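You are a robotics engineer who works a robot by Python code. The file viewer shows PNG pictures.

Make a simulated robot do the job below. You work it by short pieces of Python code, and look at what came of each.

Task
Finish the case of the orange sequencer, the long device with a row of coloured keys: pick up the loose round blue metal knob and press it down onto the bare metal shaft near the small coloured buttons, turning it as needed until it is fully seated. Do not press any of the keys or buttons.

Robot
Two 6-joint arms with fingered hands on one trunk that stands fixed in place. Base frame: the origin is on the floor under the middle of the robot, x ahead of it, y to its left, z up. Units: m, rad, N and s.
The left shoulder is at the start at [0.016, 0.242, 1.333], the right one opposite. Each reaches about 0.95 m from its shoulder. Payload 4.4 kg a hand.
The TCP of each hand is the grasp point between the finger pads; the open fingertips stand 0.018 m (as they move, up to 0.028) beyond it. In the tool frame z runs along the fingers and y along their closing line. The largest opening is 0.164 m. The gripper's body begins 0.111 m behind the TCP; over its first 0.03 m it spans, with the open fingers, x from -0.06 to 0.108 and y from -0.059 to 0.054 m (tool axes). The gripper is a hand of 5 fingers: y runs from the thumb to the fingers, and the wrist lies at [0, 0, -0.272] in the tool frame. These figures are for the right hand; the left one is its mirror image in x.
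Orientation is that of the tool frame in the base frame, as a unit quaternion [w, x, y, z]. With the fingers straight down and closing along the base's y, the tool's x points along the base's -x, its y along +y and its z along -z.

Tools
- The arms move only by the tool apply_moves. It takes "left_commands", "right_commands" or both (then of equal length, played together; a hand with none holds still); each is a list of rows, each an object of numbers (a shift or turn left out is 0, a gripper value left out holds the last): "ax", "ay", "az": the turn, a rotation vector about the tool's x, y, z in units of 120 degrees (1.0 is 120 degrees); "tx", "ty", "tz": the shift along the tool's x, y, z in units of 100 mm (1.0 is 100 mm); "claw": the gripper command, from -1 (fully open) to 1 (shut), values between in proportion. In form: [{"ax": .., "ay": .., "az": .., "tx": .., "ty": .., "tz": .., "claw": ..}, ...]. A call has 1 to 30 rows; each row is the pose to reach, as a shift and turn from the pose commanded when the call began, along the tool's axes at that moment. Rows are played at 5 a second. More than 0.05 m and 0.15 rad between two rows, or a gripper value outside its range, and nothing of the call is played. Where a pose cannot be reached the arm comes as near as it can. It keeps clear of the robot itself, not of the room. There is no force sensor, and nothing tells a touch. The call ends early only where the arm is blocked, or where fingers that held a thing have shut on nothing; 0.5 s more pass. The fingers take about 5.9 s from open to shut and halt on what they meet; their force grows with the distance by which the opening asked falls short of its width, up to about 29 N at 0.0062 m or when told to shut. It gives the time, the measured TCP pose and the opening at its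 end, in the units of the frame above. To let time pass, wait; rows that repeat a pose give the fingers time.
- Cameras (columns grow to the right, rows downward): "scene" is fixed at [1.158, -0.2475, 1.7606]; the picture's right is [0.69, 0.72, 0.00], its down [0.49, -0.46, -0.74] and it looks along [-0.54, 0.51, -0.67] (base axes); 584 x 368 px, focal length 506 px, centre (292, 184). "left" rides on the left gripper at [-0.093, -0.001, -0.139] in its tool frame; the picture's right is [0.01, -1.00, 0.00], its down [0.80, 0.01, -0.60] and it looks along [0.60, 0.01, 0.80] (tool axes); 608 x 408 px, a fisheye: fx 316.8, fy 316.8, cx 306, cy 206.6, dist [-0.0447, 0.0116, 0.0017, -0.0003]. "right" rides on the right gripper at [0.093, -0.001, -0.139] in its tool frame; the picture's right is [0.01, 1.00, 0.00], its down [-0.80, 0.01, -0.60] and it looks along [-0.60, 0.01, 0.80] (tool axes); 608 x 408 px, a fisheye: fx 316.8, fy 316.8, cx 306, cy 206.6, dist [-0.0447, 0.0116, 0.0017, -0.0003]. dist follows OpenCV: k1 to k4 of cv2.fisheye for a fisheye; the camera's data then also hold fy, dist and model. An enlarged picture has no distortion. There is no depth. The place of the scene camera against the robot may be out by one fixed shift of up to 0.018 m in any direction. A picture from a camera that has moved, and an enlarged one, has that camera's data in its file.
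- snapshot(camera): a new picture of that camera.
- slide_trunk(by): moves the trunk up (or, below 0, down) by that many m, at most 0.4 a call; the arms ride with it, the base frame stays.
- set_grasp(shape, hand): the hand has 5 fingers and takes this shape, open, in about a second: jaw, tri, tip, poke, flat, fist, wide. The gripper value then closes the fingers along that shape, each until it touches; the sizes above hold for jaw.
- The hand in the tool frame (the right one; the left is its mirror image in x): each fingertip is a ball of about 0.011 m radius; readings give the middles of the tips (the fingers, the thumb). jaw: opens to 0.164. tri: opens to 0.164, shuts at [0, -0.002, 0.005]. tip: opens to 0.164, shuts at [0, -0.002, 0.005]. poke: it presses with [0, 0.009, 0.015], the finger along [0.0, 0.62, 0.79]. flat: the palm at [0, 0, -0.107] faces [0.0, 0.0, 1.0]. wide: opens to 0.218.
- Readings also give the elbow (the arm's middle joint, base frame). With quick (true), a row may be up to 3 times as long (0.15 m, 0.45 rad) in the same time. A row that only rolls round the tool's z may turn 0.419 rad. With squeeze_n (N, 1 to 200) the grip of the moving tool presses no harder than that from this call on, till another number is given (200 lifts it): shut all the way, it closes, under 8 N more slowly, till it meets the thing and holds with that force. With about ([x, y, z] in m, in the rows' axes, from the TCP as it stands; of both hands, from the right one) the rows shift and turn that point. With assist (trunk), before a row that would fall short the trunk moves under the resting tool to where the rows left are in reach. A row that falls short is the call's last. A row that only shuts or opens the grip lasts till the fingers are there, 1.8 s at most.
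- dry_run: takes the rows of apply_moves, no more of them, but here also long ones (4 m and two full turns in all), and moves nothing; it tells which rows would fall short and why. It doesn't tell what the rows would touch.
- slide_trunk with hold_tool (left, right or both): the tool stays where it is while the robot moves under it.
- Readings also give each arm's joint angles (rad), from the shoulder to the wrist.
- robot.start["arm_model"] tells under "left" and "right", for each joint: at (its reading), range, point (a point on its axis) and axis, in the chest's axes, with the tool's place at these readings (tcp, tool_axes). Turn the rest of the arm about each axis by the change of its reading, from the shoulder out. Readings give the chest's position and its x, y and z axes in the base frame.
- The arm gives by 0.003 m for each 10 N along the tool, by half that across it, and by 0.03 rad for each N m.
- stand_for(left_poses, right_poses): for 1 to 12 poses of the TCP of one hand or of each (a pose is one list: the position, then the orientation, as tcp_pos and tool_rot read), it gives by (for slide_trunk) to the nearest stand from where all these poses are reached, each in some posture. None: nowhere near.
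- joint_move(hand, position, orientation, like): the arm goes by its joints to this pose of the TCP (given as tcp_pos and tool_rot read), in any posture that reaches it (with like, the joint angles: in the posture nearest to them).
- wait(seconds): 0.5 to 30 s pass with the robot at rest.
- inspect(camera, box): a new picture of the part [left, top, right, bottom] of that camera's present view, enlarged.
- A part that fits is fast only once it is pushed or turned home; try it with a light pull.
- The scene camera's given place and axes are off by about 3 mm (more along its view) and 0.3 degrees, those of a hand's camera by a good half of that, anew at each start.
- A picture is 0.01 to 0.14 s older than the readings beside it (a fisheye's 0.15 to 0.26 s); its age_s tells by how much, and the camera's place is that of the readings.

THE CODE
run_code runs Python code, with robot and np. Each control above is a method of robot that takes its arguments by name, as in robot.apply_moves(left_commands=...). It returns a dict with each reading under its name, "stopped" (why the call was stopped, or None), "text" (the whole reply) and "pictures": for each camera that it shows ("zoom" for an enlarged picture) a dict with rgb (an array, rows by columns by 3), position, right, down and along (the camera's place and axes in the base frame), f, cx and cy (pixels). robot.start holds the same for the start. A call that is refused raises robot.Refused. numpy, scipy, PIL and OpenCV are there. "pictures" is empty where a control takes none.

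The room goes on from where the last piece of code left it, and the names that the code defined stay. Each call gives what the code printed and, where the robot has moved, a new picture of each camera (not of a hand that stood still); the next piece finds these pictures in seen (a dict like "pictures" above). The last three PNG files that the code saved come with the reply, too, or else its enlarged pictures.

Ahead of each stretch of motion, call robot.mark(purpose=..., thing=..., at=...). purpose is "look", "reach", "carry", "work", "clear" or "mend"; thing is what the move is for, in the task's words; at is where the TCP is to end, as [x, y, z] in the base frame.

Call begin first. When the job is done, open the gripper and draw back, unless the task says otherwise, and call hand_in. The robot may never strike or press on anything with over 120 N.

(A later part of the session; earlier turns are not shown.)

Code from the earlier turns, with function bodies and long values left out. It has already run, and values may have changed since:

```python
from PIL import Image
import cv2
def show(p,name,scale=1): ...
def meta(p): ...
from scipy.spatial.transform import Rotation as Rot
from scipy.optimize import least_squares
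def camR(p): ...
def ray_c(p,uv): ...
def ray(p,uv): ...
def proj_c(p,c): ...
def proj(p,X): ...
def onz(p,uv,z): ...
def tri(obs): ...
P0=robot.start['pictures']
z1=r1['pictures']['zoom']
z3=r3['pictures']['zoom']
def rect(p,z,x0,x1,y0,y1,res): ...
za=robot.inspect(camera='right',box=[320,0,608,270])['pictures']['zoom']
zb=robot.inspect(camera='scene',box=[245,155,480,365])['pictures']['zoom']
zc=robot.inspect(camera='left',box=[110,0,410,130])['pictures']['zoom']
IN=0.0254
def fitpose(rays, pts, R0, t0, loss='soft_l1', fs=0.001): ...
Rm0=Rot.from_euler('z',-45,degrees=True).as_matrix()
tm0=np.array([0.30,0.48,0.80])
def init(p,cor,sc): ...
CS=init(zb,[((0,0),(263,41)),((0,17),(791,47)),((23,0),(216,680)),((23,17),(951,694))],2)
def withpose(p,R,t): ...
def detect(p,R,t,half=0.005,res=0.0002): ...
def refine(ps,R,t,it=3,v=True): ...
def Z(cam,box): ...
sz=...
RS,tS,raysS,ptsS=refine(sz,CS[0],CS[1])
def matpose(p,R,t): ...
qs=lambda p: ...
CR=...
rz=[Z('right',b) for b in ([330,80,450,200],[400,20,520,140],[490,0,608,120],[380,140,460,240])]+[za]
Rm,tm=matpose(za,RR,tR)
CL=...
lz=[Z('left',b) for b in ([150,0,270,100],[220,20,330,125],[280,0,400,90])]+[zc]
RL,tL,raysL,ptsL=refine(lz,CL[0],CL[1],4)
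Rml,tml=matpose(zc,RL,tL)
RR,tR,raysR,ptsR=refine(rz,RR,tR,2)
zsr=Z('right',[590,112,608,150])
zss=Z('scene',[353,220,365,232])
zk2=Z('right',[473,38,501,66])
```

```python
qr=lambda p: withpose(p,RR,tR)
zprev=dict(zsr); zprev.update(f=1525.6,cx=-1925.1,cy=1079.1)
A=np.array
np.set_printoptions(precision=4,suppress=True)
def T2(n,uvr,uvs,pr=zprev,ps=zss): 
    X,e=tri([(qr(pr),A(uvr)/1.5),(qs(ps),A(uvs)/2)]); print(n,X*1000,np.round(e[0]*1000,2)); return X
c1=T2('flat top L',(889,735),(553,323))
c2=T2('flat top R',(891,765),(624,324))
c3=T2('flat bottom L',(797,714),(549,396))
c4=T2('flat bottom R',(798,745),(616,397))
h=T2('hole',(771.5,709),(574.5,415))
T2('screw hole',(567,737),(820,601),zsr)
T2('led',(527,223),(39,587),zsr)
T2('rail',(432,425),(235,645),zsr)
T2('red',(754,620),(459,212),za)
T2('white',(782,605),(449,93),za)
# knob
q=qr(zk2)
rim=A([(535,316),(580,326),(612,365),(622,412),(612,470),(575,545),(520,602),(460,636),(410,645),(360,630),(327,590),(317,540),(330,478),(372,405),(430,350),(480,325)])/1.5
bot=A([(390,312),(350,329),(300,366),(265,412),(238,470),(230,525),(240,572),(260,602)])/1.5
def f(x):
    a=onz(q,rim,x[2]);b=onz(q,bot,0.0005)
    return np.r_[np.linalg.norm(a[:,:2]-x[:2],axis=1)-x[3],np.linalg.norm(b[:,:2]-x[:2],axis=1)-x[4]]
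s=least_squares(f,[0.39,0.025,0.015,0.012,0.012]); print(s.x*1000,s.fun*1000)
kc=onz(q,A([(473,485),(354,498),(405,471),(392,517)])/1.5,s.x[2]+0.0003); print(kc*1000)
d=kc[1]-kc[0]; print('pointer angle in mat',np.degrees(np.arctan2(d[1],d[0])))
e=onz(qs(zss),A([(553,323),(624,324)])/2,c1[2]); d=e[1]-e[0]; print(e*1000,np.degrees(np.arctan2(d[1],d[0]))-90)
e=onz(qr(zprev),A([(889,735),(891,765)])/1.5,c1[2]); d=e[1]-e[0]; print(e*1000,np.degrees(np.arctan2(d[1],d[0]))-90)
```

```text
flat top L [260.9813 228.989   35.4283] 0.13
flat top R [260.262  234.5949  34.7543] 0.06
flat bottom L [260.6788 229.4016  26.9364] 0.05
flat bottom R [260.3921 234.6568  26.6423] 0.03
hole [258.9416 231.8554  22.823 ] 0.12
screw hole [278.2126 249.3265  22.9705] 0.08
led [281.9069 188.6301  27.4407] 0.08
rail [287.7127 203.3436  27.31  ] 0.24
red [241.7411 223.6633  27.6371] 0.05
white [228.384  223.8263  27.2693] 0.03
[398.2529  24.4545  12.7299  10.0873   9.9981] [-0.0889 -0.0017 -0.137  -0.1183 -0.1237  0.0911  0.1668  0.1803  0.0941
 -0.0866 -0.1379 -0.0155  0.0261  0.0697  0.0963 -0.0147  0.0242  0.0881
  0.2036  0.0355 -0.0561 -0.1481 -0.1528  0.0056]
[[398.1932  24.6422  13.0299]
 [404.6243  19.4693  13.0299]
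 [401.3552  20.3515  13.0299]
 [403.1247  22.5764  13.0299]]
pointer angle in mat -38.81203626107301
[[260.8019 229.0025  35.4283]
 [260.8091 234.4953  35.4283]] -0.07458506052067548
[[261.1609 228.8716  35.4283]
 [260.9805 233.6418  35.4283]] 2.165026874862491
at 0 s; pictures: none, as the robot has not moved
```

```python
RM=Rot.from_euler('z',-44.93,degrees=True).as_matrix(); tM=A([0.2925,0.4775,0.8042])
m2b=lambda X: A(X)@RM.T+tM
KN=A([0.39822,0.02455,0.0]); SH=A([0.2592,0.23182,0.035])
print(m2b(KN),m2b(SH))
def Rdown(yaw): return Rot.from_euler('z',yaw,degrees=True).as_matrix()@np.diag([-1.,1,-1])
def quat(R): x,y,z,w=Rot.from_matrix(R).as_quat(); return [float(w),float(x),float(y),float(z)]
def Rq(q): return Rot.from_quat([q[1],q[2],q[3],q[0]]).as_matrix()
def pose(p,R): return [float(v) for v in p]+quat(R)
kb=m2b(KN);sb=m2b(SH)
for ys in ([-59,-20,160],[121,160,-20]):
    ps=[pose(kb+[0,0,0.017],Rdown(ys[0])),pose(kb+[0,0,0.09],Rdown(ys[0])),pose(sb+[0,0,0.05],Rdown(ys[1])),pose(sb+[0,0,-0.01],Rdown(ys[1])),pose(sb+[0,0,-0.01],Rdown(ys[2]))]
    print(robot.stand_for(left_poses=ps)['text'])
    print(robot.stand_for(right_poses=ps)['text'])
AM=robot.start['arm_model']
def fk(side,q,chest=None):
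    m=AM[side]; R=np.eye(3); t=np.zeros(3); pts=[]
    for i in range(7):
        p=A(m['point'][i]); pts.append(R@p+t)
        ax=A(m['axis'][i])
        if np.linalg.norm(ax)<.5: continue
        Ri=Rot.from_rotvec(ax/np.linalg.norm(ax)*(q[i]-m['at'][i])).as_matrix()
        t=R@(p-Ri@p)+t; R=R@Ri
    P=R@A(m['tcp'])+t; Rt=R@A(m['tool_axes']).T
    cp,cR=chest
    return cR@P+cp,cR@Rt,A(pts)@cR.T+cp
ch=(A(robot.start['chest position']),A(robot.start['chest axes']).T)
print(fk('left',robot.start['left_joint angles'],ch))
def ik(side,P,R,q0,chest):
    idx=[0,1,3,4,5,6]; rg=A(AM[side]['range'])[idx]
    def f(x):
        q=np.zeros(7);q[idx]=x;p,r,_=fk(side,q,chest)
        return np.r_[p-P,0.3*Rot.from_matrix(r@R.T).as_rotvec()]
    s=least_squares(f,np.clip(A(q0)[idx],rg[:,0]+1e-4,rg[:,1]-1e-4),bounds=(rg[:,0],rg[:,1]))
    q=np.zeros(7);q[idx]=s.x;return q,np.linalg.norm(s.fun)
for dz in (0,-0.1,-0.15,-0.2):
    c=(ch[0]+[0,0,dz],ch[1]); q=A(robot.start['left_joint angles']); p0=A(robot.start['left_tcp_pos'])+[0,0,dz]; y0=0
    print('dz',dz)
    for p1,y1 in ((kb+[0,0,0.08],-59),(kb+[0,0,0.017],-59),(sb+[0,0,0.05],-20),(sb,-20)):
        em=0
        for s_ in np.linspace(0,1,9)[1:]:
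            q,e=ik('left',p0+(p1-p0)*s_,Rdown(y0+(y1-y0)*s_),q,c); em=max(em,e)
        print(q,round(em,4),fk('left',q,c)[2][3]); p0,y0=p1,y1
```

```text
[0.5918 0.2136 0.8042] [0.6397 0.4586 0.8392]
by: None
by: None
by: None
by: None
(array([0.383 , 0.4042, 1.181 ]), array([[-0.9999,  0.0002,  0.0065],
       [ 0.0002,  1.    ,  0.0021],
       [-0.0065,  0.0021, -1.    ]]), array([[0.0211, 0.1704, 1.3322],
       [0.0161, 0.2422, 1.3327],
       [0.0316, 0.3029, 1.4184],
       [0.0975, 0.4464, 1.6115],
       [0.1998, 0.4442, 1.5741],
       [0.3813, 0.4037, 1.453 ],
       [0.3817, 0.4039, 1.398 ]]))
dz 0
[-0.7016  2.5656  0.      2.1822 -0.1872  0.0767 -3.002 ] 0.2915 [0.1782 0.4553 1.5626]
[-0.774   2.5656  0.      2.1987 -0.2365  0.001  -2.998 ] 0.3236 [0.1876 0.4587 1.5514]
[-0.9791  2.5656  0.      1.7028  0.3272  0.3134 -2.9571] 0.3084 [0.2094 0.4694 1.5166]
[-1.0174  2.5656  0.      1.7151  0.3717  0.289  -3.002 ] 0.2546 [0.2126 0.4716 1.5097]
dz -0.1
[-0.5856  2.5656  0.      2.1415 -0.1301  0.2102 -3.0016] 0.2511 [0.1614 0.4502 1.479 ]
[-0.6589  2.5656  0.      2.1696 -0.1638  0.1236 -3.002 ] 0.2749 [0.1722 0.4533 1.4688]
[-0.8335  2.5656  0.      1.6713 -0.0392  0.4301 -2.558 ] 0.2601 [0.1947 0.4617 1.4418]
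[-0.9077  2.5656  0.      1.6895  0.1191  0.3619 -2.7325] 0.2081 [0.2027 0.4655 1.4292]
dz -0.15
[-0.4937  2.5656  0.      2.1323 -0.2762  0.2907 -2.8126] 0.2363 [0.1468 0.4466 1.4407]
[-0.6008  2.5656  0.      2.148  -0.1362  0.1916 -3.002 ] 0.2555 [0.1637 0.4508 1.427 ]
[-0.7579  2.5656  0.      1.6478 -0.1507  0.5131 -2.4312] 0.2415 [0.1856 0.4579 1.4039]
[-0.8335  2.5656  0.      1.6713 -0.0392  0.4302 -2.558 ] 0.19 [0.1947 0.4617 1.3918]
dz -0.2
[-0.4017  2.5656  0.      2.1159 -0.3428  0.382  -2.7035] 0.2246 [0.131  0.4434 1.401 ]
[-0.5178  2.5656  0.      2.1353 -0.2481  0.2685 -2.8518] 0.2398 [0.1507 0.4475 1.3878]
[-0.6823  2.5656  0.      1.6187 -0.226   0.6053 -2.3419] 0.2263 [0.1755 0.4544 1.3654]
[-0.7579  2.5656  0.      1.6477 -0.1505  0.5132 -2.4313] 0.1753 [0.1856 0.4579 1.3539]
at 0 s; pictures: scene
```

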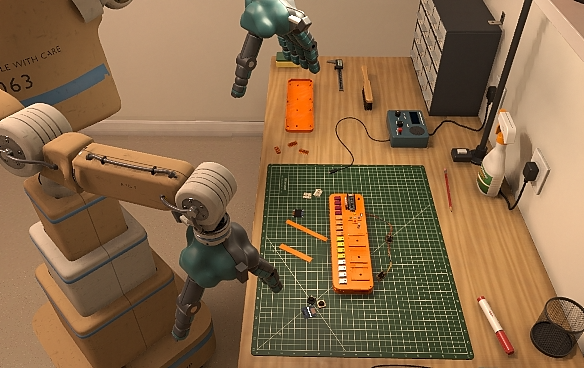

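```python
rng=np.random.default_rng(0)
def iks(side,P,R,chest,n=25):
    rg=A(AM[side]['range']); out=[];best=(None,9)
    for i in range(n):
        q,e=ik(side,P,R,rng.uniform(rg[:,0],rg[:,1]),chest)
        if e<best[1]: best=(q,e)
        if e<1e-4 and not any(np.abs(q-o).max()<0.02 for o in out): out.append(q)
    return out,best
for dz in (0,-0.1,-0.2):
    c=(ch[0]+[0,0,dz],ch[1])
    for n,p1,y1 in (('knob',kb+[0,0,0.017],-59),('shaft',sb,-20)):
        o,b=iks('left',p1,Rdown(y1),c,14)
        print(dz,n,round(b[1],4))
        for q in o or [b[0]]: print('   ',q,fk('left',q,c)[2][3])
for n,p1 in (('knob',kb+[0,0,0.017]),('shaft',sb),('shaft+',sb+[0,0,0.04])):
    for y in (-60,-20,60,120,160):
        print(n,y,robot.stand_for(left_poses=[pose(p1,Rdown(y))])['text'],'|',robot.stand_for(right_poses=[pose(p1,Rdown(y))])['text'])
```

```text
0 knob 0.0
    [ 0.6512  0.1134  0.      1.1191  0.1514 -1.7371  0.681 ] [0.2675 0.2546 1.0693]
0 shaft 0.0
    [ 0.9547  0.5142  0.      0.3679  0.4259 -1.4001  0.9563] [0.3374 0.3632 1.1944]
    [ 0.9536  0.5142  0.      0.3703 -2.7157  1.4015 -2.1846] [0.3372 0.3633 1.194 ]
-0.1 knob 0.0
    [ 0.7137  0.1541  0.      1.3168  0.2064 -1.9931  0.7246] [0.2859 0.264  0.987 ]
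-0.1 shaft 0.0
    [ 0.8909  0.5859  0.      0.771   0.478  -1.7299  1.0579] [0.3199 0.3914 1.0865]
    [ 0.8906  0.5859  0.      0.7719 -2.6635  1.7306 -2.0834] [0.3198 0.3914 1.0864]
-0.2 knob 0.0564
    [ 0.8608  0.2334  0.      1.2419  0.3342 -2.0071  0.755 ] [0.3237 0.2789 0.9331]
-0.2 shaft 0.0
    [ 0.972   0.6525  0.      0.8895  0.5202 -1.932   1.0967] [0.3294 0.4042 1.0209]
    [ 0.9716  0.6525  0.      0.8903 -2.6212  1.9327 -2.0446] [0.3294 0.4042 1.0208]
knob -60 by: -0.1 | by: None
knob -20 by: -0.1 | by: None
knob 60 by: -0.1 | by: None
knob 120 by: -0.1 | by: None
knob 160 by: -0.1 | by: None
shaft -60 by: -0.2 | by: None
shaft -20 by: -0.2 | by: None
shaft 60 by: -0.2 | by: None
shaft 120 by: -0.2 | by: None
shaft 160 by: -0.2 | by: None
shaft+ -60 by: None | by: None
shaft+ -20 by: None | by: None
shaft+ 60 by: None | by: None
shaft+ 120 by: None | by: None
shaft+ 160 by: None | by: None
at 0 s; pictures: scene
```

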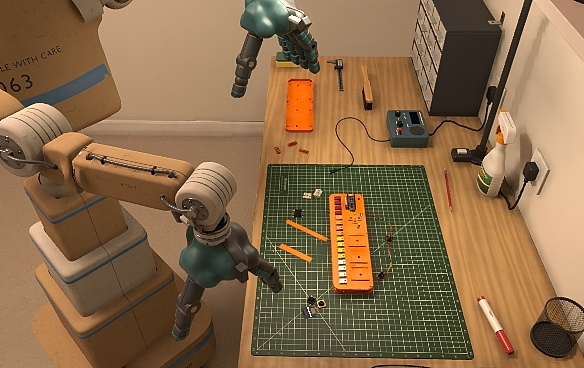

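```python
def row(p0,R0,p1,R1,claw=None):
    t=R0.T@(A(p1)-A(p0))/0.1; a=Rot.from_matrix(R0.T@R1).as_rotvec()/np.radians(120)
    d=dict(tx=float(t[0]),ty=float(t[1]),tz=float(t[2]),ax=float(a[0]),ay=float(a[1]),az=float(a[2]))
    if claw is not None: d['claw']=float(claw)
    return d
pL=A(robot.start['left_tcp_pos']);RLt=Rq(robot.start['left_tool_rot'])
for n,p1,y in (('knob',kb+[0,0,0.017],-59),('knob+',kb+[0,0,0.08],-59),('knob+',kb+[0,0.1,0.1],-59),('shaft',sb,-20),('shaft+',sb+[0,0,0.04],-20)):
    r=robot.dry_run(left_commands=[row(pL,RLt,p1,Rdown(y))]); print(n,r['text'],'\n')
```

```text
knob left hand would fall short: row 1 (row 1: joint 2 at its end (1 is at the shoulder); short by 0.45 m and 1.03 rad; another posture of the arm reaches the last pose; with assist the robot looks for a place from which the rows are in reach)
left fingertips at the last pose, as now bent (base frame): [[0.692, 0.223, 0.817], [0.677, 0.248, 0.817], [0.663, 0.272, 0.817], [0.648, 0.297, 0.817], [0.507, 0.162, 0.819]] 

knob+ left hand would fall short: row 1 (row 1: joint 2 at its end (1 is at the shoulder); short by 0.403 m and 1.012 rad; another posture of the arm reaches the last pose; with assist the robot looks for a place from which the rows are in reach)
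left fingertips at the last pose, as now bent (base frame): [[0.692, 0.223, 0.88], [0.677, 0.248, 0.88], [0.663, 0.272, 0.88], [0.648, 0.297, 0.88], [0.507, 0.162, 0.882]] 

knob+ left hand would fall short: row 1 (row 1: joint 2 at its end (1 is at the shoulder); short by 0.349 m and 1.03 rad; another posture of the arm reaches the last pose; with assist the robot looks for a place from which the rows are in reach)
left fingertips at the last pose, as now bent (base frame): [[0.692, 0.323, 0.9], [0.677, 0.348, 0.9], [0.662, 0.372, 0.9], [0.648, 0.397, 0.9], [0.507, 0.262, 0.902]] 

shaft left hand would fall short: row 1 (row 1: joint 2 at its end (1 is at the shoulder); short by 0.418 m and 0.349 rad; another posture of the arm reaches the last pose; with assist the robot looks for a place from which the rows are in reach)
left fingertips at the last pose, as now bent (base frame): [[0.71, 0.53, 0.835], [0.683, 0.54, 0.835], [0.656, 0.55, 0.835], [0.629, 0.559, 0.835], [0.605, 0.366, 0.838]] 

shaft+ left hand would fall short: row 1 (row 1: joint 2 at its end (1 is at the shoulder); short by 0.386 m and 0.332 rad; another posture of the arm reaches the last pose; with assist the robot looks for a place from which the rows are in reach)
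left fingertips at the last pose, as now bent (base frame): [[0.71, 0.53, 0.875], [0.683, 0.54, 0.875], [0.656, 0.549, 0.875], [0.629, 0.559, 0.875], [0.605, 0.366, 0.878]]
at 0 s; pictures: scene
```

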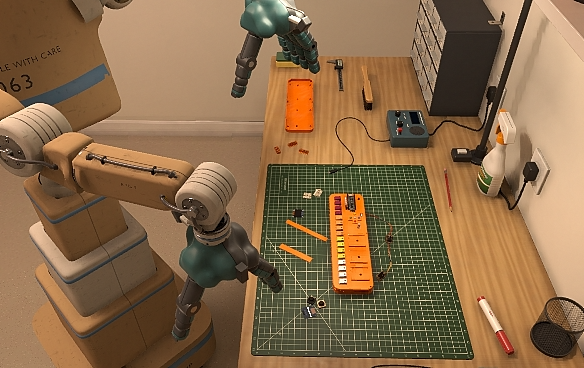

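```python
robot.mark(purpose='reach',thing='blue metal knob',at=[float(v) for v in kb+[0,0,0.02]])
r=robot.set_grasp(shape='tri',hand='left'); print(r['text'])
```

```text
time: 0.9
left_tcp_pos: [0.3917, 0.4091, 1.177]
left_tool_rot: [0.0, 0.001, 1.0, -0.001]
left_finger_gap: 0.1638
left_shape: tri
left_fingertips: [[-0.0426, 0.0936, 0.006], [-0.0137, 0.093, 0.0057], [0.0142, 0.0931, 0.0059], [0.0432, 0.0926, 0.0062], [-0.0002, -0.0973, 0.0031]]
left_joint angles: [-0.23, 2.541, 0.0, 2.009, -0.712, 0.988, -1.351]
left_elbow: [0.1003, 0.4454, 1.6145]
right_tcp_pos: [0.6625, 0.0321, 0.9667]
right_tool_rot: [-0.001, 0.001, 1.0, -0.001]
right_finger_gap: 0.1639
right_shape: jaw
right_fingertips: [[0.0433, 0.0933, 0.0063], [0.0143, 0.0935, 0.0065], [-0.0141, 0.0933, 0.0075], [-0.043, 0.0937, 0.0068], [0.0002, -0.0959, 0.0036]]
right_joint angles: [1.33, -0.143, 0.0, 0.403, 0.168, -1.621, -1.124]
right_elbow: [0.3602, -0.1087, 1.256]
trunk travel left (down, up): [-0.584, 0.158]
chest position: [0.0096, 0.0044, 1.3312]
chest axes: [[0.9999, -0.0001, -0.0123], [0.0, 1.0, -0.0033], [0.0123, 0.0033, 0.9999]]
at 1 s; pictures: scene
```

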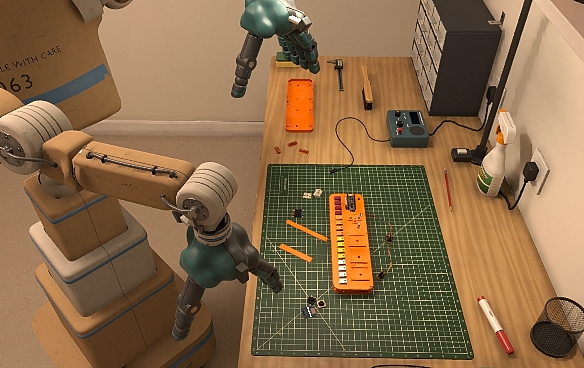

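```python
pR=A(robot.start['right_tcp_pos']);RRt=Rq(robot.start['right_tool_rot'])
pR1=pR+[-0.025,-0.11,0.0]
def ease(n): 
    s=np.linspace(0,1,n+1)[1:]; return s*s*(3-2*s)
n=9
rr=[row(pR,RRt,pR+(pR1-pR)*s,RRt) for s in ease(n)]
ll=[dict(claw=float(-1+1.5*(i+1)/n)) for i in range(n)]
print(robot.dry_run(right_commands=rr,left_commands=ll)['text'])
robot.mark(purpose='clear',thing='room for the left hand at the blue knob',at=[float(v) for v in pR1])
r=robot.apply_moves(right_commands=rr,left_commands=ll); print(r['text'])
```

```text
every row is in reach
left fingertips at the last pose, as now bent (base frame): [[0.432, 0.5, 1.172], [0.403, 0.5, 1.172], [0.375, 0.5, 1.172], [0.346, 0.501, 1.172], [0.389, 0.31, 1.175]]
right fingertips at the last pose, as now bent (base frame): [[0.591, 0.013, 0.961], [0.62, 0.013, 0.961], [0.648, 0.013, 0.961], [0.677, 0.013, 0.961], [0.634, -0.176, 0.964]]
time: 4.0
left_tcp_pos: [0.3892, 0.4068, 1.1794]
left_tool_rot: [0.001, 0.001, 1.0, -0.001]
left_finger_gap: 0.0416
left_shape: tri
left_fingertips: [[-0.0428, 0.0311, 0.0058], [-0.0146, 0.0308, 0.0061], [0.0129, 0.0313, 0.0054], [0.043, 0.0312, 0.0061], [0.0001, -0.0357, 0.0032]]
left_joint angles: [-0.215, 2.527, 0.0, 2.014, -0.724, 1.0, -1.34]
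left_elbow: [0.095, 0.4488, 1.6125]
right_tcp_pos: [0.6356, -0.08, 0.9677]
right_tool_rot: [0.001, 0.0, 1.0, 0.0]
right_finger_gap: 0.1639
right_shape: jaw
right_fingertips: [[0.0433, 0.0933, 0.0063], [0.0143, 0.0935, 0.0065], [-0.0141, 0.0933, 0.0075], [-0.043, 0.0937, 0.0068], [0.0002, -0.0959, 0.0036]]
right_joint angles: [0.96, -0.035, 0.0, 1.073, 0.106, -1.962, -1.253]
right_elbow: [0.3289, -0.1769, 1.1485]
left joints allow a turn about the tool's z of: [1.571, -4.363]
right joints allow a turn about the tool's z of: [4.189, -1.745]
trunk travel left (down, up): [-0.584, 0.158]
chest position: [0.0085, 0.0035, 1.3309]
chest axes: [[0.9999, 0.0, -0.0118], [0.0, 1.0, -0.0026], [0.0118, 0.0026, 0.9999]]
at 4 s; pictures: scene, right, left
```

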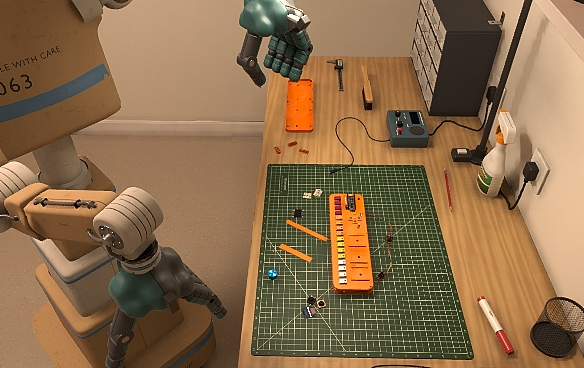

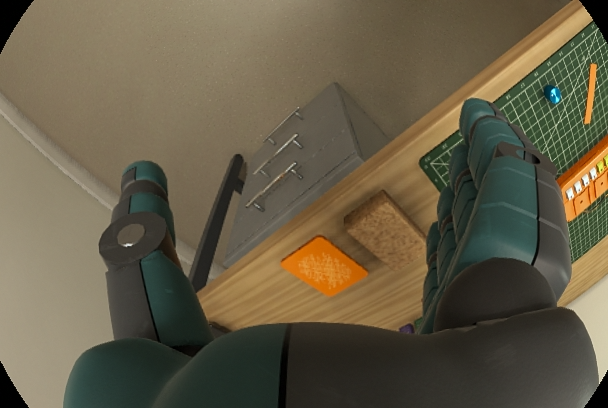

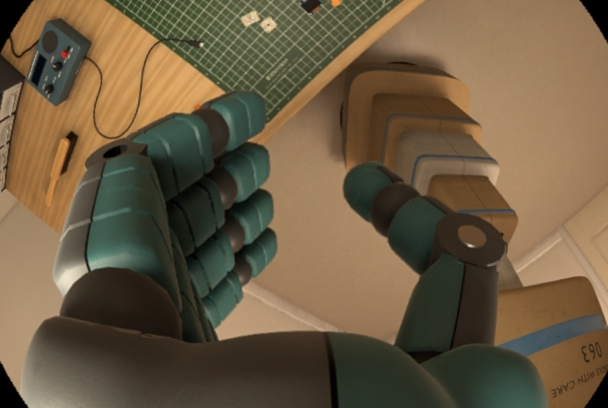

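```python
last=r
zks=Z('scene',[264,264,282,282]); show(zks,'a.png',2); print(meta(zks))
def gam(p,g=0.5):
    q=dict(p); q['rgb']=(255*(p['rgb']/255.)**g).astype(np.uint8); return q
show(gam(zk2),'b.png',1.5)
zh=Z('scene',[228,10,318,95]); show(zh,'c.png',2)
```

```text
{'position': array([ 1.158 , -0.2475,  1.7606]), 'right': array([0.6889, 0.7249, 0.    ]), 'down': array([ 0.4857, -0.4615, -0.7424]), 'along': array([-0.5381,  0.5114, -0.67  ]), 'f': 8088.6, 'cx': 596.0, 'cy': -1240.0, 'age_s': 0.089, 'rgb': (368, 584, 3)}
at 4 s; pictures: a.png, b.png, c.png
```

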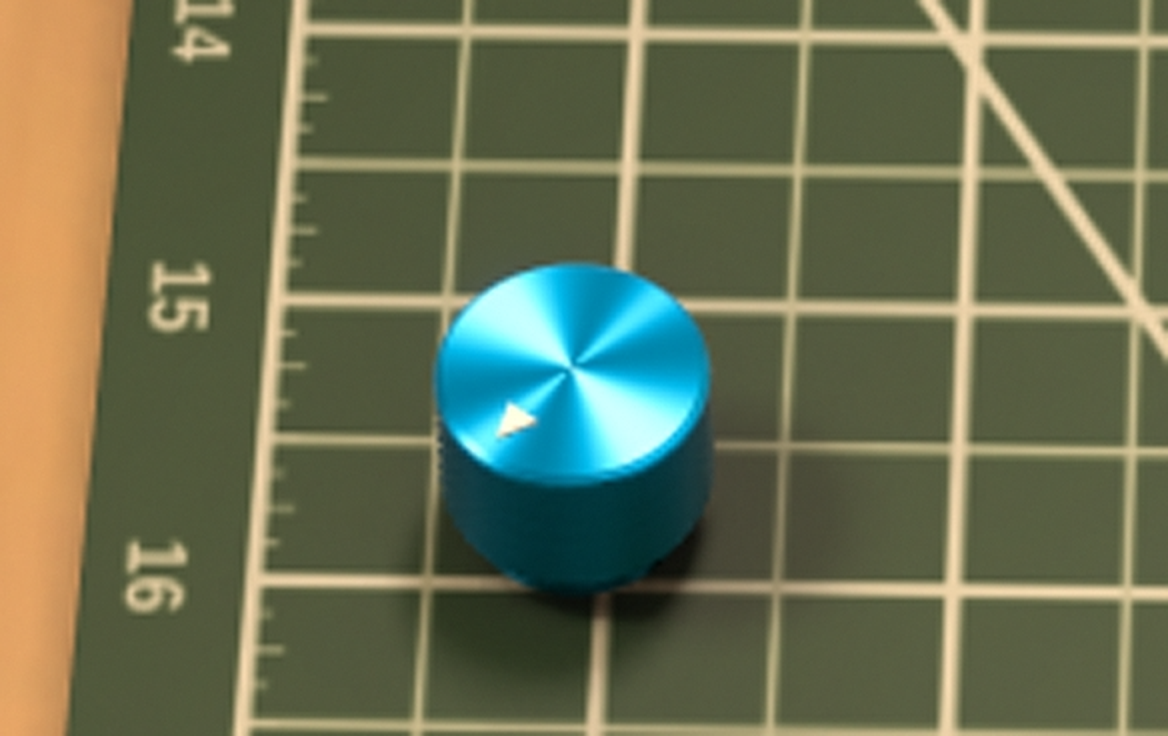

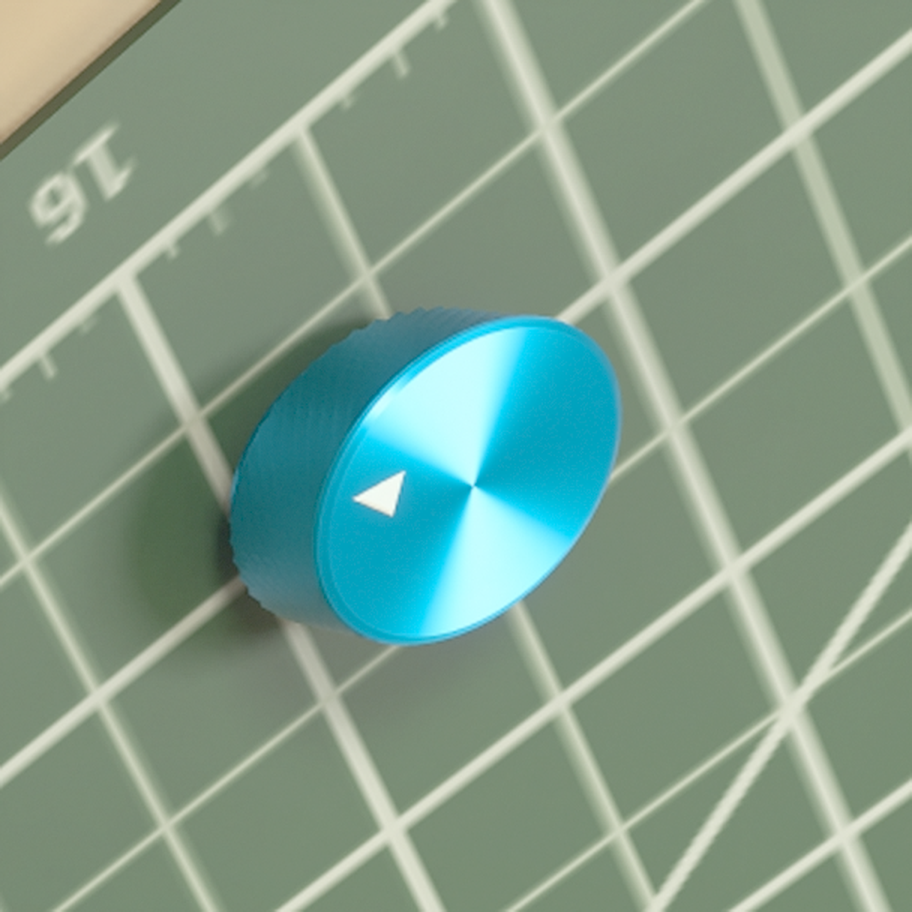

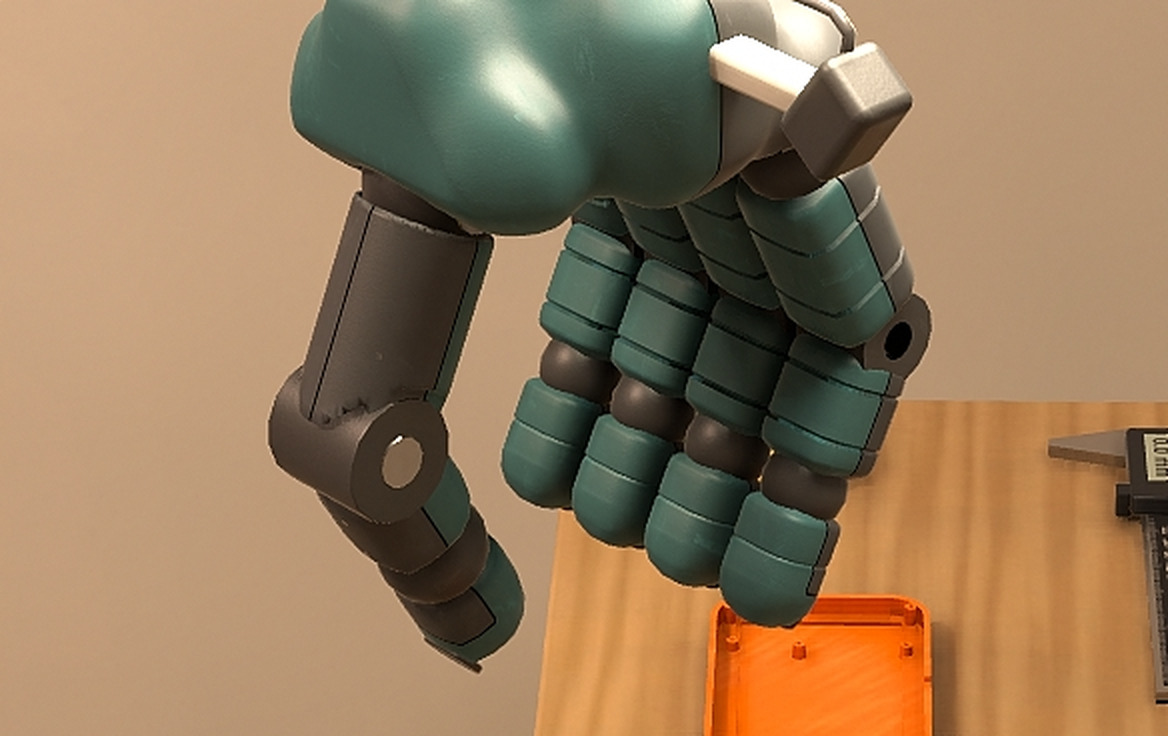

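```python
kt=T2('knob top',(473,485),(572,369),zk2,zks)
kp=T2('pointer',(354,498),(496,438),zk2,zks)
d=kp-kt; print(np.degrees(np.arctan2(d[1],d[0])))
for q,uv,sc in ((qr(zk2),[(473,485),(354,498)],1.5),(qs(zks),[(572,369),(496,438)],2)):
    e=onz(q,A(uv)/sc,kt[2]); d=e[1]-e[0]; print(np.degrees(np.arctan2(d[1],d[0])),np.linalg.norm(d))
def circ(c,r,R=np.eye(3),n=72):
    t=np.linspace(0,2*np.pi,n); return A(c)+(np.c_[np.cos(t),np.sin(t),0*t]*r)@R.T
def overlay(q,curves,name,sc=2,g=0.7):
    im=cv2.resize(gam(q,g)['rgb'],None,fx=sc,fy=sc,interpolation=cv2.INTER_CUBIC)
    cols=[(255,0,0),(255,255,0),(255,0,255),(0,255,0),(255,255,255),(0,0,255)]
    for i,c in enumerate(curves):
        for u in proj(q,c)*sc-0.5: cv2.circle(im,(int(round(u[0])),int(round(u[1]))),1,cols[i%6],-1)
    Image.fromarray(im).save(name)
cv=[circ([kt[0],kt[1],kt[2]-0.0005],0.01),circ([kt[0],kt[1],0.003],0.01),circ([kt[0],kt[1],0.0],0.0085)]
overlay(qs(zks),cv,'a.png');overlay(qr(zk2),cv,'b.png',1.5)
ch=(A(last['chest position']),A(last['chest axes']).T)
q0=A(last['left_joint angles'])
for z in (0.82,0.86,0.89,0.91):
    print(z,ik('left',A([kb[0],kb[1],z]),Rdown(-94),[0.65,0.11,0,1.1,0.15,-1.7,0.1],ch))
for z in (0.84,0.86,0.89):
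    print(z,ik('left',A([sb[0],sb[1],z]),Rdown(-55),[0.9,0.5,0,0.5,0.4,-1.4,0.4],ch))
for dx in (0.005,0.01,0.015,0.02,0.03):
    print(dx,ik('left',A([sb[0]+dx,sb[1],0.84]),Rdown(-55),[0.9,0.5,0,0.5,0.4,-1.4,0.4],ch))
q1,_=ik('left',A([kb[0],kb[1],0.90]),Rdown(-94),[0.65,0.11,0,1.1,0.15,-1.7,0.1],ch)
for s_ in np.linspace(0,1,11):
    p,R,pts=fk('left',q0+(q1-q0)*s_,ch); print(p,R[:,2],pts[3])
```

```text
knob top [399.2584  23.2498  15.8793] 0.05
pointer [405.6506  18.0887  15.9936] 0.07
-38.91775009400304
-38.8120362610733 0.008171812409228648
-39.38888267883065 0.00812952403644433
0.82 (array([ 0.6534,  0.1151,  0.    ,  1.1108,  0.1537, -1.7314,  0.0693]), np.float64(1.5403422624838755e-09))
0.86 (array([ 0.6692,  0.1291,  0.    ,  1.2049,  0.1709, -1.8402,  0.0844]), np.float64(2.5891899430477063e-12))
0.89 (array([ 0.689 ,  0.1417,  0.    ,  1.2625,  0.1878, -1.9162,  0.0977]), np.float64(1.6984030349581026e-10))
0.91 (array([ 0.7055,  0.151 ,  0.    ,  1.2954,  0.2011, -1.9646,  0.1076]), np.float64(1.292363070391351e-09))
0.84 (array([ 0.969 ,  0.515 ,  0.    ,  0.3392,  0.4252, -1.3881,  0.3379]), np.float64(4.3191426475311397e-10))
0.86 (array([ 0.9199,  0.5296,  0.    ,  0.4947,  0.4362, -1.4896,  0.3749]), np.float64(2.377824175650628e-08))
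0.89 (array([ 0.895 ,  0.5512,  0.    ,  0.6266,  0.4518, -1.5934,  0.4076]), np.float64(1.4925462660051278e-12))
0.005 (array([ 1.0495,  0.5114,  0.    ,  0.176 ,  0.4156, -1.3078,  0.3018]), np.float64(0.0015835770390147045))
0.01 (array([ 1.0517,  0.5096,  0.    ,  0.1759,  0.4139, -1.3019,  0.3043]), np.float64(0.004951328903453301))
0.015 (array([ 1.0539,  0.5079,  0.    ,  0.176 ,  0.4123, -1.2959,  0.3068]), np.float64(0.008326902599880224))
0.02 (array([ 1.056 ,  0.5062,  0.    ,  0.1759,  0.4106, -1.2899,  0.3093]), np.float64(0.011710272283767547))
0.03 (array([ 1.0602,  0.5028,  0.    ,  0.1759,  0.4074, -1.2778,  0.3141]), np.float64(0.018500308552235004))
[0.3811 0.4032 1.1837] [ 0.0089  0.0013 -0.9999] [0.0931 0.4485 1.6102]
[0.4921 0.3705 1.2316] [ 0.4304 -0.3044 -0.8497] [0.0669 0.509  1.5601]
[0.581  0.3842 1.32  ] [ 0.7631 -0.4258 -0.4862] [0.053  0.5553 1.4944]
[0.6352 0.4513 1.4035] [ 0.9449 -0.3175 -0.0791] [0.0537 0.5842 1.4186]
[0.6588 0.5531 1.4378] [ 0.9798 -0.0283  0.1978] [0.0691 0.5933 1.3391]
[0.6665 0.6514 1.3988] [0.9171 0.32   0.2378] [0.0976 0.5816 1.2624]
[0.6723 0.7029 1.2923] [0.8111 0.5837 0.0386] [0.1358 0.5492 1.1943]
[0.6796 0.6772 1.1499] [ 0.6862  0.6588 -0.3084] [0.1789 0.4976 1.1399]
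[0.6787 0.5688 1.0152] [ 0.5278  0.5263 -0.6666] [0.2212 0.4297 1.1024]
[0.6532 0.4003 0.9257] [ 0.3032  0.2612 -0.9164] [0.2568 0.3494 1.0833]
[0.5918 0.2136 0.9   ] [-0.  0. -1.] [0.2803 0.2618 1.0823]
at 4 s; pictures: a.png, b.png
```

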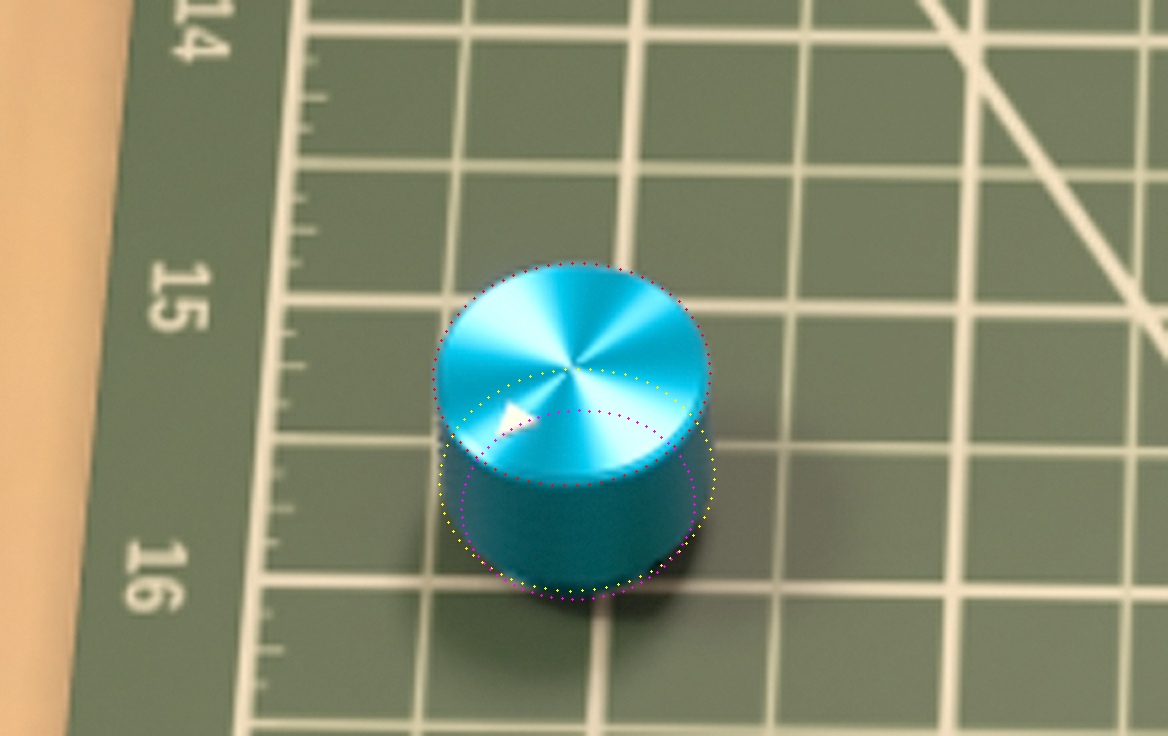

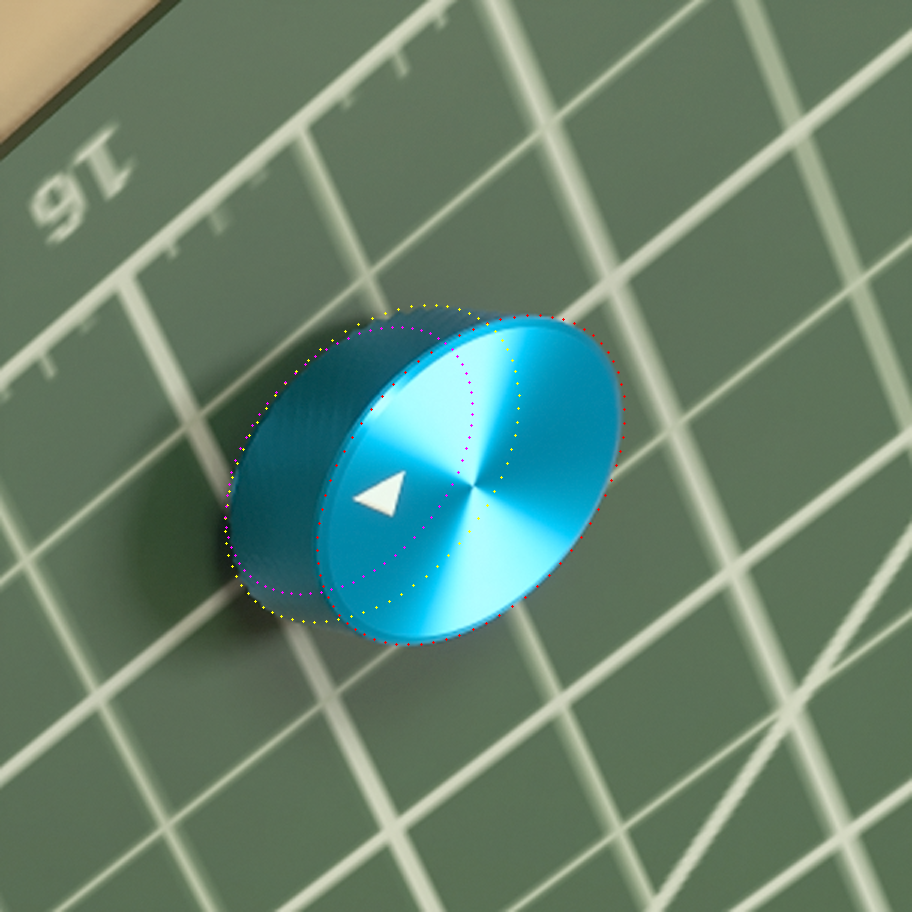

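```python
KN=A([kt[0],kt[1],0.0]); kb=m2b(KN); print(kb)
tgt=[float(kb[0]),float(kb[1]),0.905]
robot.mark(purpose='reach',thing='blue metal knob',at=tgt)
try:
    r=robot.joint_move(hand='left',position=tgt,orientation=quat(Rdown(-94)),like=[float(v) for v in q1]); print(r['text']); last=r
except robot.Refused as e: print('refused',e)
```

```text
[0.5916 0.212  0.8042]
time: 10.9
left_tcp_pos: [0.5911, 0.2131, 0.9047]
left_tool_rot: [0.0, 0.731, 0.682, -0.002]
left_finger_gap: 0.0421
left_shape: tri
left_fingertips: [[-0.0425, 0.0315, 0.0057], [-0.014, 0.0316, 0.0058], [0.014, 0.0325, 0.0059], [0.042, 0.0315, 0.0056], [0.0001, -0.0357, 0.0032]]
left_joint angles: [0.681, 0.14, 0.0, 1.347, 0.19, -1.988, 0.112]
left_elbow: [0.2778, 0.2627, 1.0766]
right_tcp_pos: [0.6361, -0.0802, 0.9678]
right_tool_rot: [0.0, 0.0, 1.0, 0.0]
right_finger_gap: 0.1639
right_shape: jaw
right_fingertips: [[0.0433, 0.0933, 0.0063], [0.0143, 0.0935, 0.0065], [-0.0141, 0.0933, 0.0075], [-0.043, 0.0937, 0.0068], [0.0002, -0.0959, 0.0036]]
right_joint angles: [0.958, -0.04, 0.0, 1.082, 0.101, -1.969, -1.251]
right_elbow: [0.3297, -0.1732, 1.1431]
trunk travel left (down, up): [-0.584, 0.158]
chest position: [0.0116, 0.001, 1.3302]
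chest axes: [[0.9999, 0.0, -0.0136], [0.0, 1.0, -0.0009], [0.0136, 0.0009, 0.9999]]
at 11 s; pictures: scene, left
```

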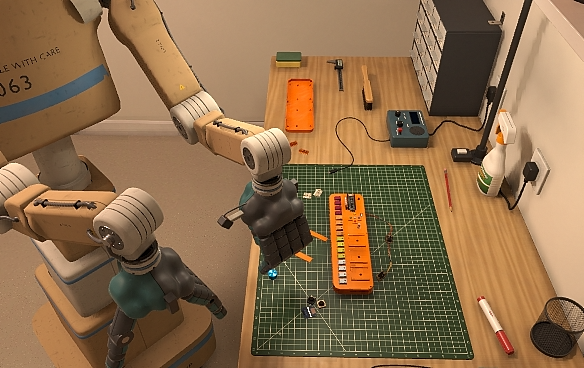

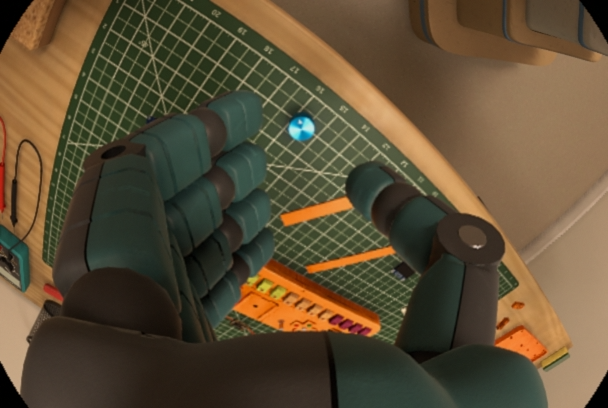

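```python
CAL=[dict(r=robot.start,p=meta(P0['left']),R=RL,t=tL)]
def calib(side,boxes,r,v=True,corr=None):
    ps=[Z(side,b) for b in boxes]; p=ps[0]
    R=RM.T@camR(p); t=RM.T@(p['position']-tM)
    R,t,rays,pts=refine(ps,R,t,3,v)
    Rm,tm=matpose(p,R,t); print(side,'mat in base',Rot.from_matrix(Rm).as_euler('xyz',degrees=True),tm,'knob',Rm@KN+tm,'shaft',Rm@SH+tm)
    Rt=Rq(r[side+'_tool_rot']); print('cam in tool',Rt.T@(p['position']-A(r[side+'_tcp_pos'])))
    return dict(r=r,p=meta(p),R=R,t=t)
c=calib('left',[[90,0,220,130],[200,0,330,110],[260,80,400,200],[270,170,400,290]],last); CAL.append(c)
Rm,tm=matpose(P0['left'],RL,tL); print('start left: knob',Rm@KN+tm,'shaft',Rm@SH+tm)
Rm,tm=matpose(P0['right'],RR,tR); print('start right: knob',Rm@KN+tm,'shaft',Rm@SH+tm)
pL=A(last['left_tcp_pos']);RLt=Rq(last['left_tool_rot'])
print(robot.dry_run(left_commands=[row(pL,RLt,p,Rdown(y)) for p,y in ((kb+[0,0,0.018],-94),(kb+[0,0,0.06],-94),(sb+[0,0,0.04],-55),(sb+[0,0,0.0],-55),(sb+[0.003,0,-0.005],-55))])['text'])
zf=Z('left',[215,80,415,280]); show(zf,'a.png',1.5)
zr=Z('right',[520,60,600,140]); show(zr,'b.png',1.5)
```

```text
182 0.0002108597400740239 0.00038393775452059677 [ 0.4587 -0.0499  0.2406]
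182 0.000208239313095586 0.00038840800270497413 [ 0.4587 -0.0499  0.2406]
182 0.0002074443796879311 0.0003861422669052479 [ 0.4587 -0.0499  0.2406]
left mat in base [  0.1526  -0.0506 -44.8914] [0.2954 0.4778 0.8034] knob [0.5946 0.2125 0.8038] shaft [0.6425 0.459  0.8393]
cam in tool [-0.0953 -0.0004 -0.1393]
start left: knob [0.592  0.2113 0.8034] shaft [0.6404 0.4578 0.8384]
start right: knob [0.5911 0.2127 0.8031] shaft [0.6393 0.4593 0.8379]
every row is in reach
left fingertips at the last pose, as now bent (base frame): [[0.694, 0.441, 0.829], [0.678, 0.465, 0.829], [0.662, 0.487, 0.829], [0.645, 0.511, 0.829], [0.615, 0.438, 0.832]]
at 11 s; pictures: scene, a.png, b.png
```

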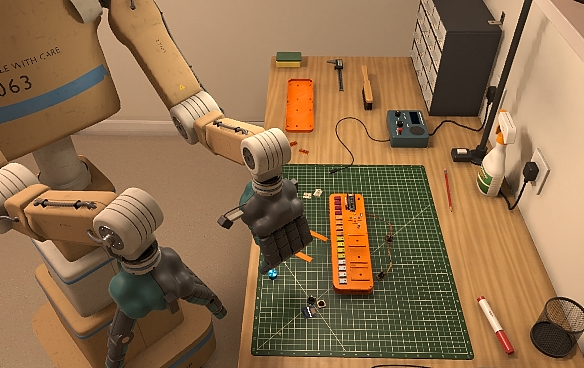

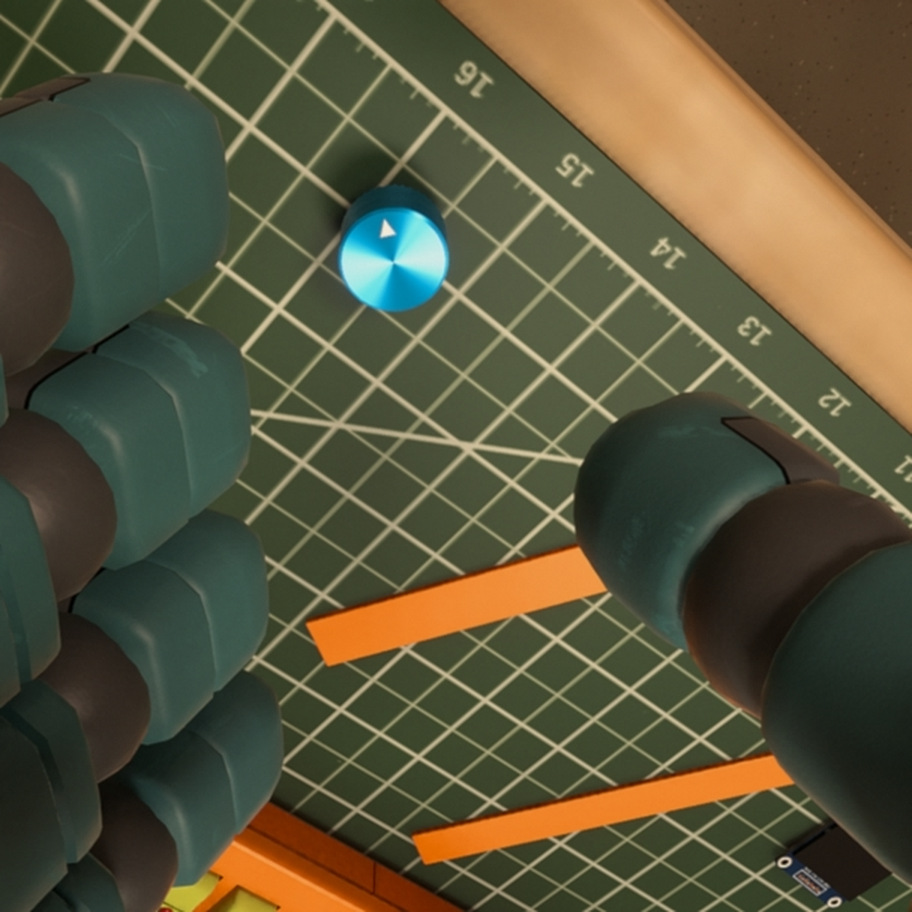

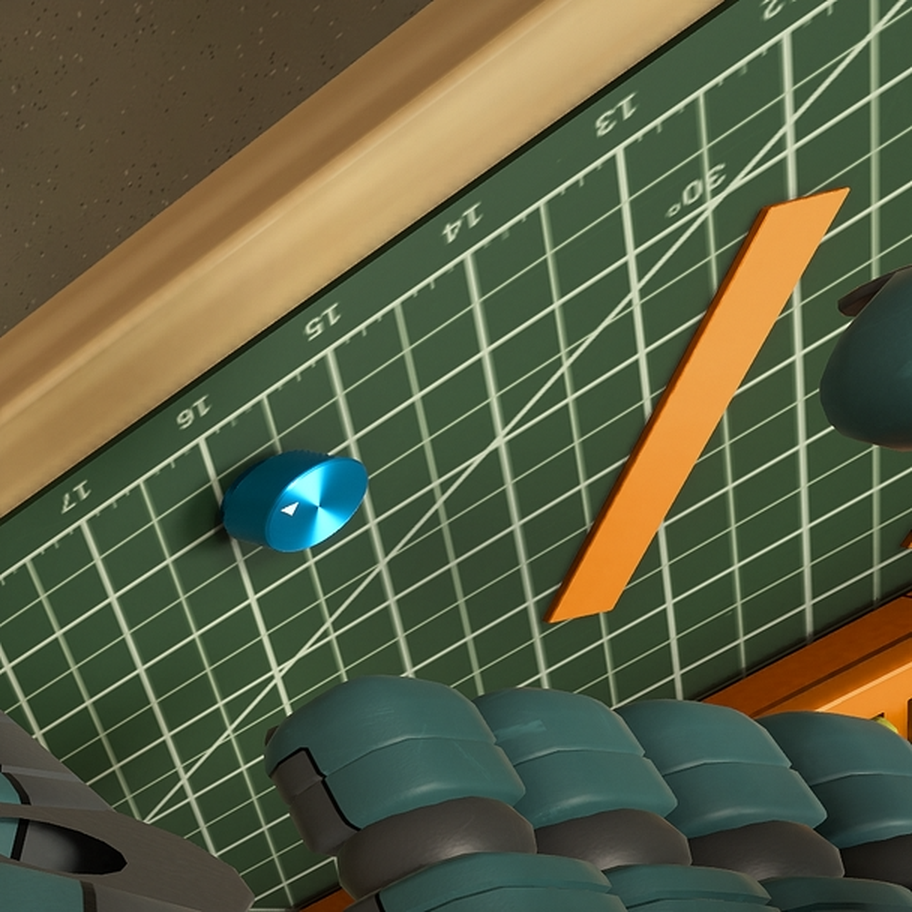

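```python
CALR=[dict(r=robot.start,p=meta(P0['right']),R=RR,t=tR)]
CALR.append(calib('right',[[420,120,470,190],[490,40,590,140],[540,20,608,110],[560,180,608,260]],last))
robot.mark(purpose='reach',thing='blue metal knob',at=[float(kb[0]),float(kb[1]),0.86])
r=robot.slide_trunk(by=-0.045); print(r['text']); last=r
CAL.append(calib('left',[[90,0,220,130],[200,0,330,110],[260,80,400,200],[270,170,400,290]],last))
CALR.append(calib('right',[[420,120,480,200],[490,40,590,140],[540,20,608,110],[560,180,608,260]],last))
```

```text
206 0.00011979213878483112 0.0002692497096557781 [ 0.571  -0.2209  0.3028]
203 0.00011815060066529176 0.0002574729883391123 [ 0.571  -0.2209  0.3028]
203 0.00011840202962138656 0.0002572872997064127 [ 0.571  -0.2209  0.3028]
right mat in base [ -0.1369   0.2055 -44.9851] [0.2927 0.479  0.8045] knob [0.5915 0.2132 0.803 ] shaft [0.6401 0.4597 0.838 ]
cam in tool [ 0.0944 -0.001  -0.138 ]
time: 12.1
left_tcp_pos: [0.5905, 0.2122, 0.8606]
left_tool_rot: [0.0, 0.731, 0.682, -0.002]
left_finger_gap: 0.0421
left_shape: tri
left_fingertips: [[-0.0425, 0.0315, 0.0057], [-0.014, 0.0316, 0.0058], [0.014, 0.0325, 0.0059], [0.042, 0.0315, 0.0056], [0.0001, -0.0357, 0.0032]]
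left_joint angles: [0.682, 0.14, 0.0, 1.356, 0.19, -1.991, 0.113]
left_elbow: [0.2772, 0.2592, 1.031]
right_tcp_pos: [0.6342, -0.079, 0.9238]
right_tool_rot: [0.001, 0.0, 1.0, 0.0]
right_finger_gap: 0.1639
right_shape: jaw
right_fingertips: [[0.0433, 0.0933, 0.0063], [0.0143, 0.0935, 0.0065], [-0.0141, 0.0933, 0.0075], [-0.043, 0.0937, 0.0068], [0.0002, -0.0959, 0.0036]]
right_joint angles: [0.958, -0.04, 0.0, 1.098, 0.099, -1.977, -1.25]
right_elbow: [0.328, -0.1761, 1.0963]
trunk travel left (down, up): [-0.539, 0.203]
chest position: [0.0121, 0.0005, 1.2843]
chest axes: [[0.9998, 0.0, -0.0193], [0.0, 1.0, -0.0009], [0.0193, 0.0009, 0.9998]]
122 0.00022603897550291545 0.00037785845460175995 [ 0.4595 -0.0494  0.1952]
119 0.0002055985052175008 0.00038922726341823733 [ 0.4595 -0.0495  0.1952]
119 0.00020765902631977292 0.0003890438625046941 [ 0.4595 -0.0495  0.1952]
left mat in base [  0.1207  -0.0979 -44.9816] [0.2942 0.4799 0.8033] knob [0.5931 0.2141 0.8041] shaft [0.6413 0.4606 0.8393]
cam in tool [-0.0928 -0.0007 -0.1383]
134 0.00010372267295782845 0.00023465851141580099 [ 0.57   -0.221   0.2589]
134 0.00010322405551592087 0.000225668180770718 [ 0.57  -0.221  0.259]
134 0.00010454479153944756 0.0002305696930755733 [ 0.57  -0.221  0.259]
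right mat in base [ -0.0469   0.1554 -45.0135] [0.2937 0.4787 0.8038] knob [0.5924 0.2128 0.8027] shaft [0.641  0.4592 0.8379]
cam in tool [ 0.0929 -0.002  -0.1378]
at 12 s; pictures: scene, right, left, 097_zoom.png, 098_zoom.png, 099_zoom.png
```

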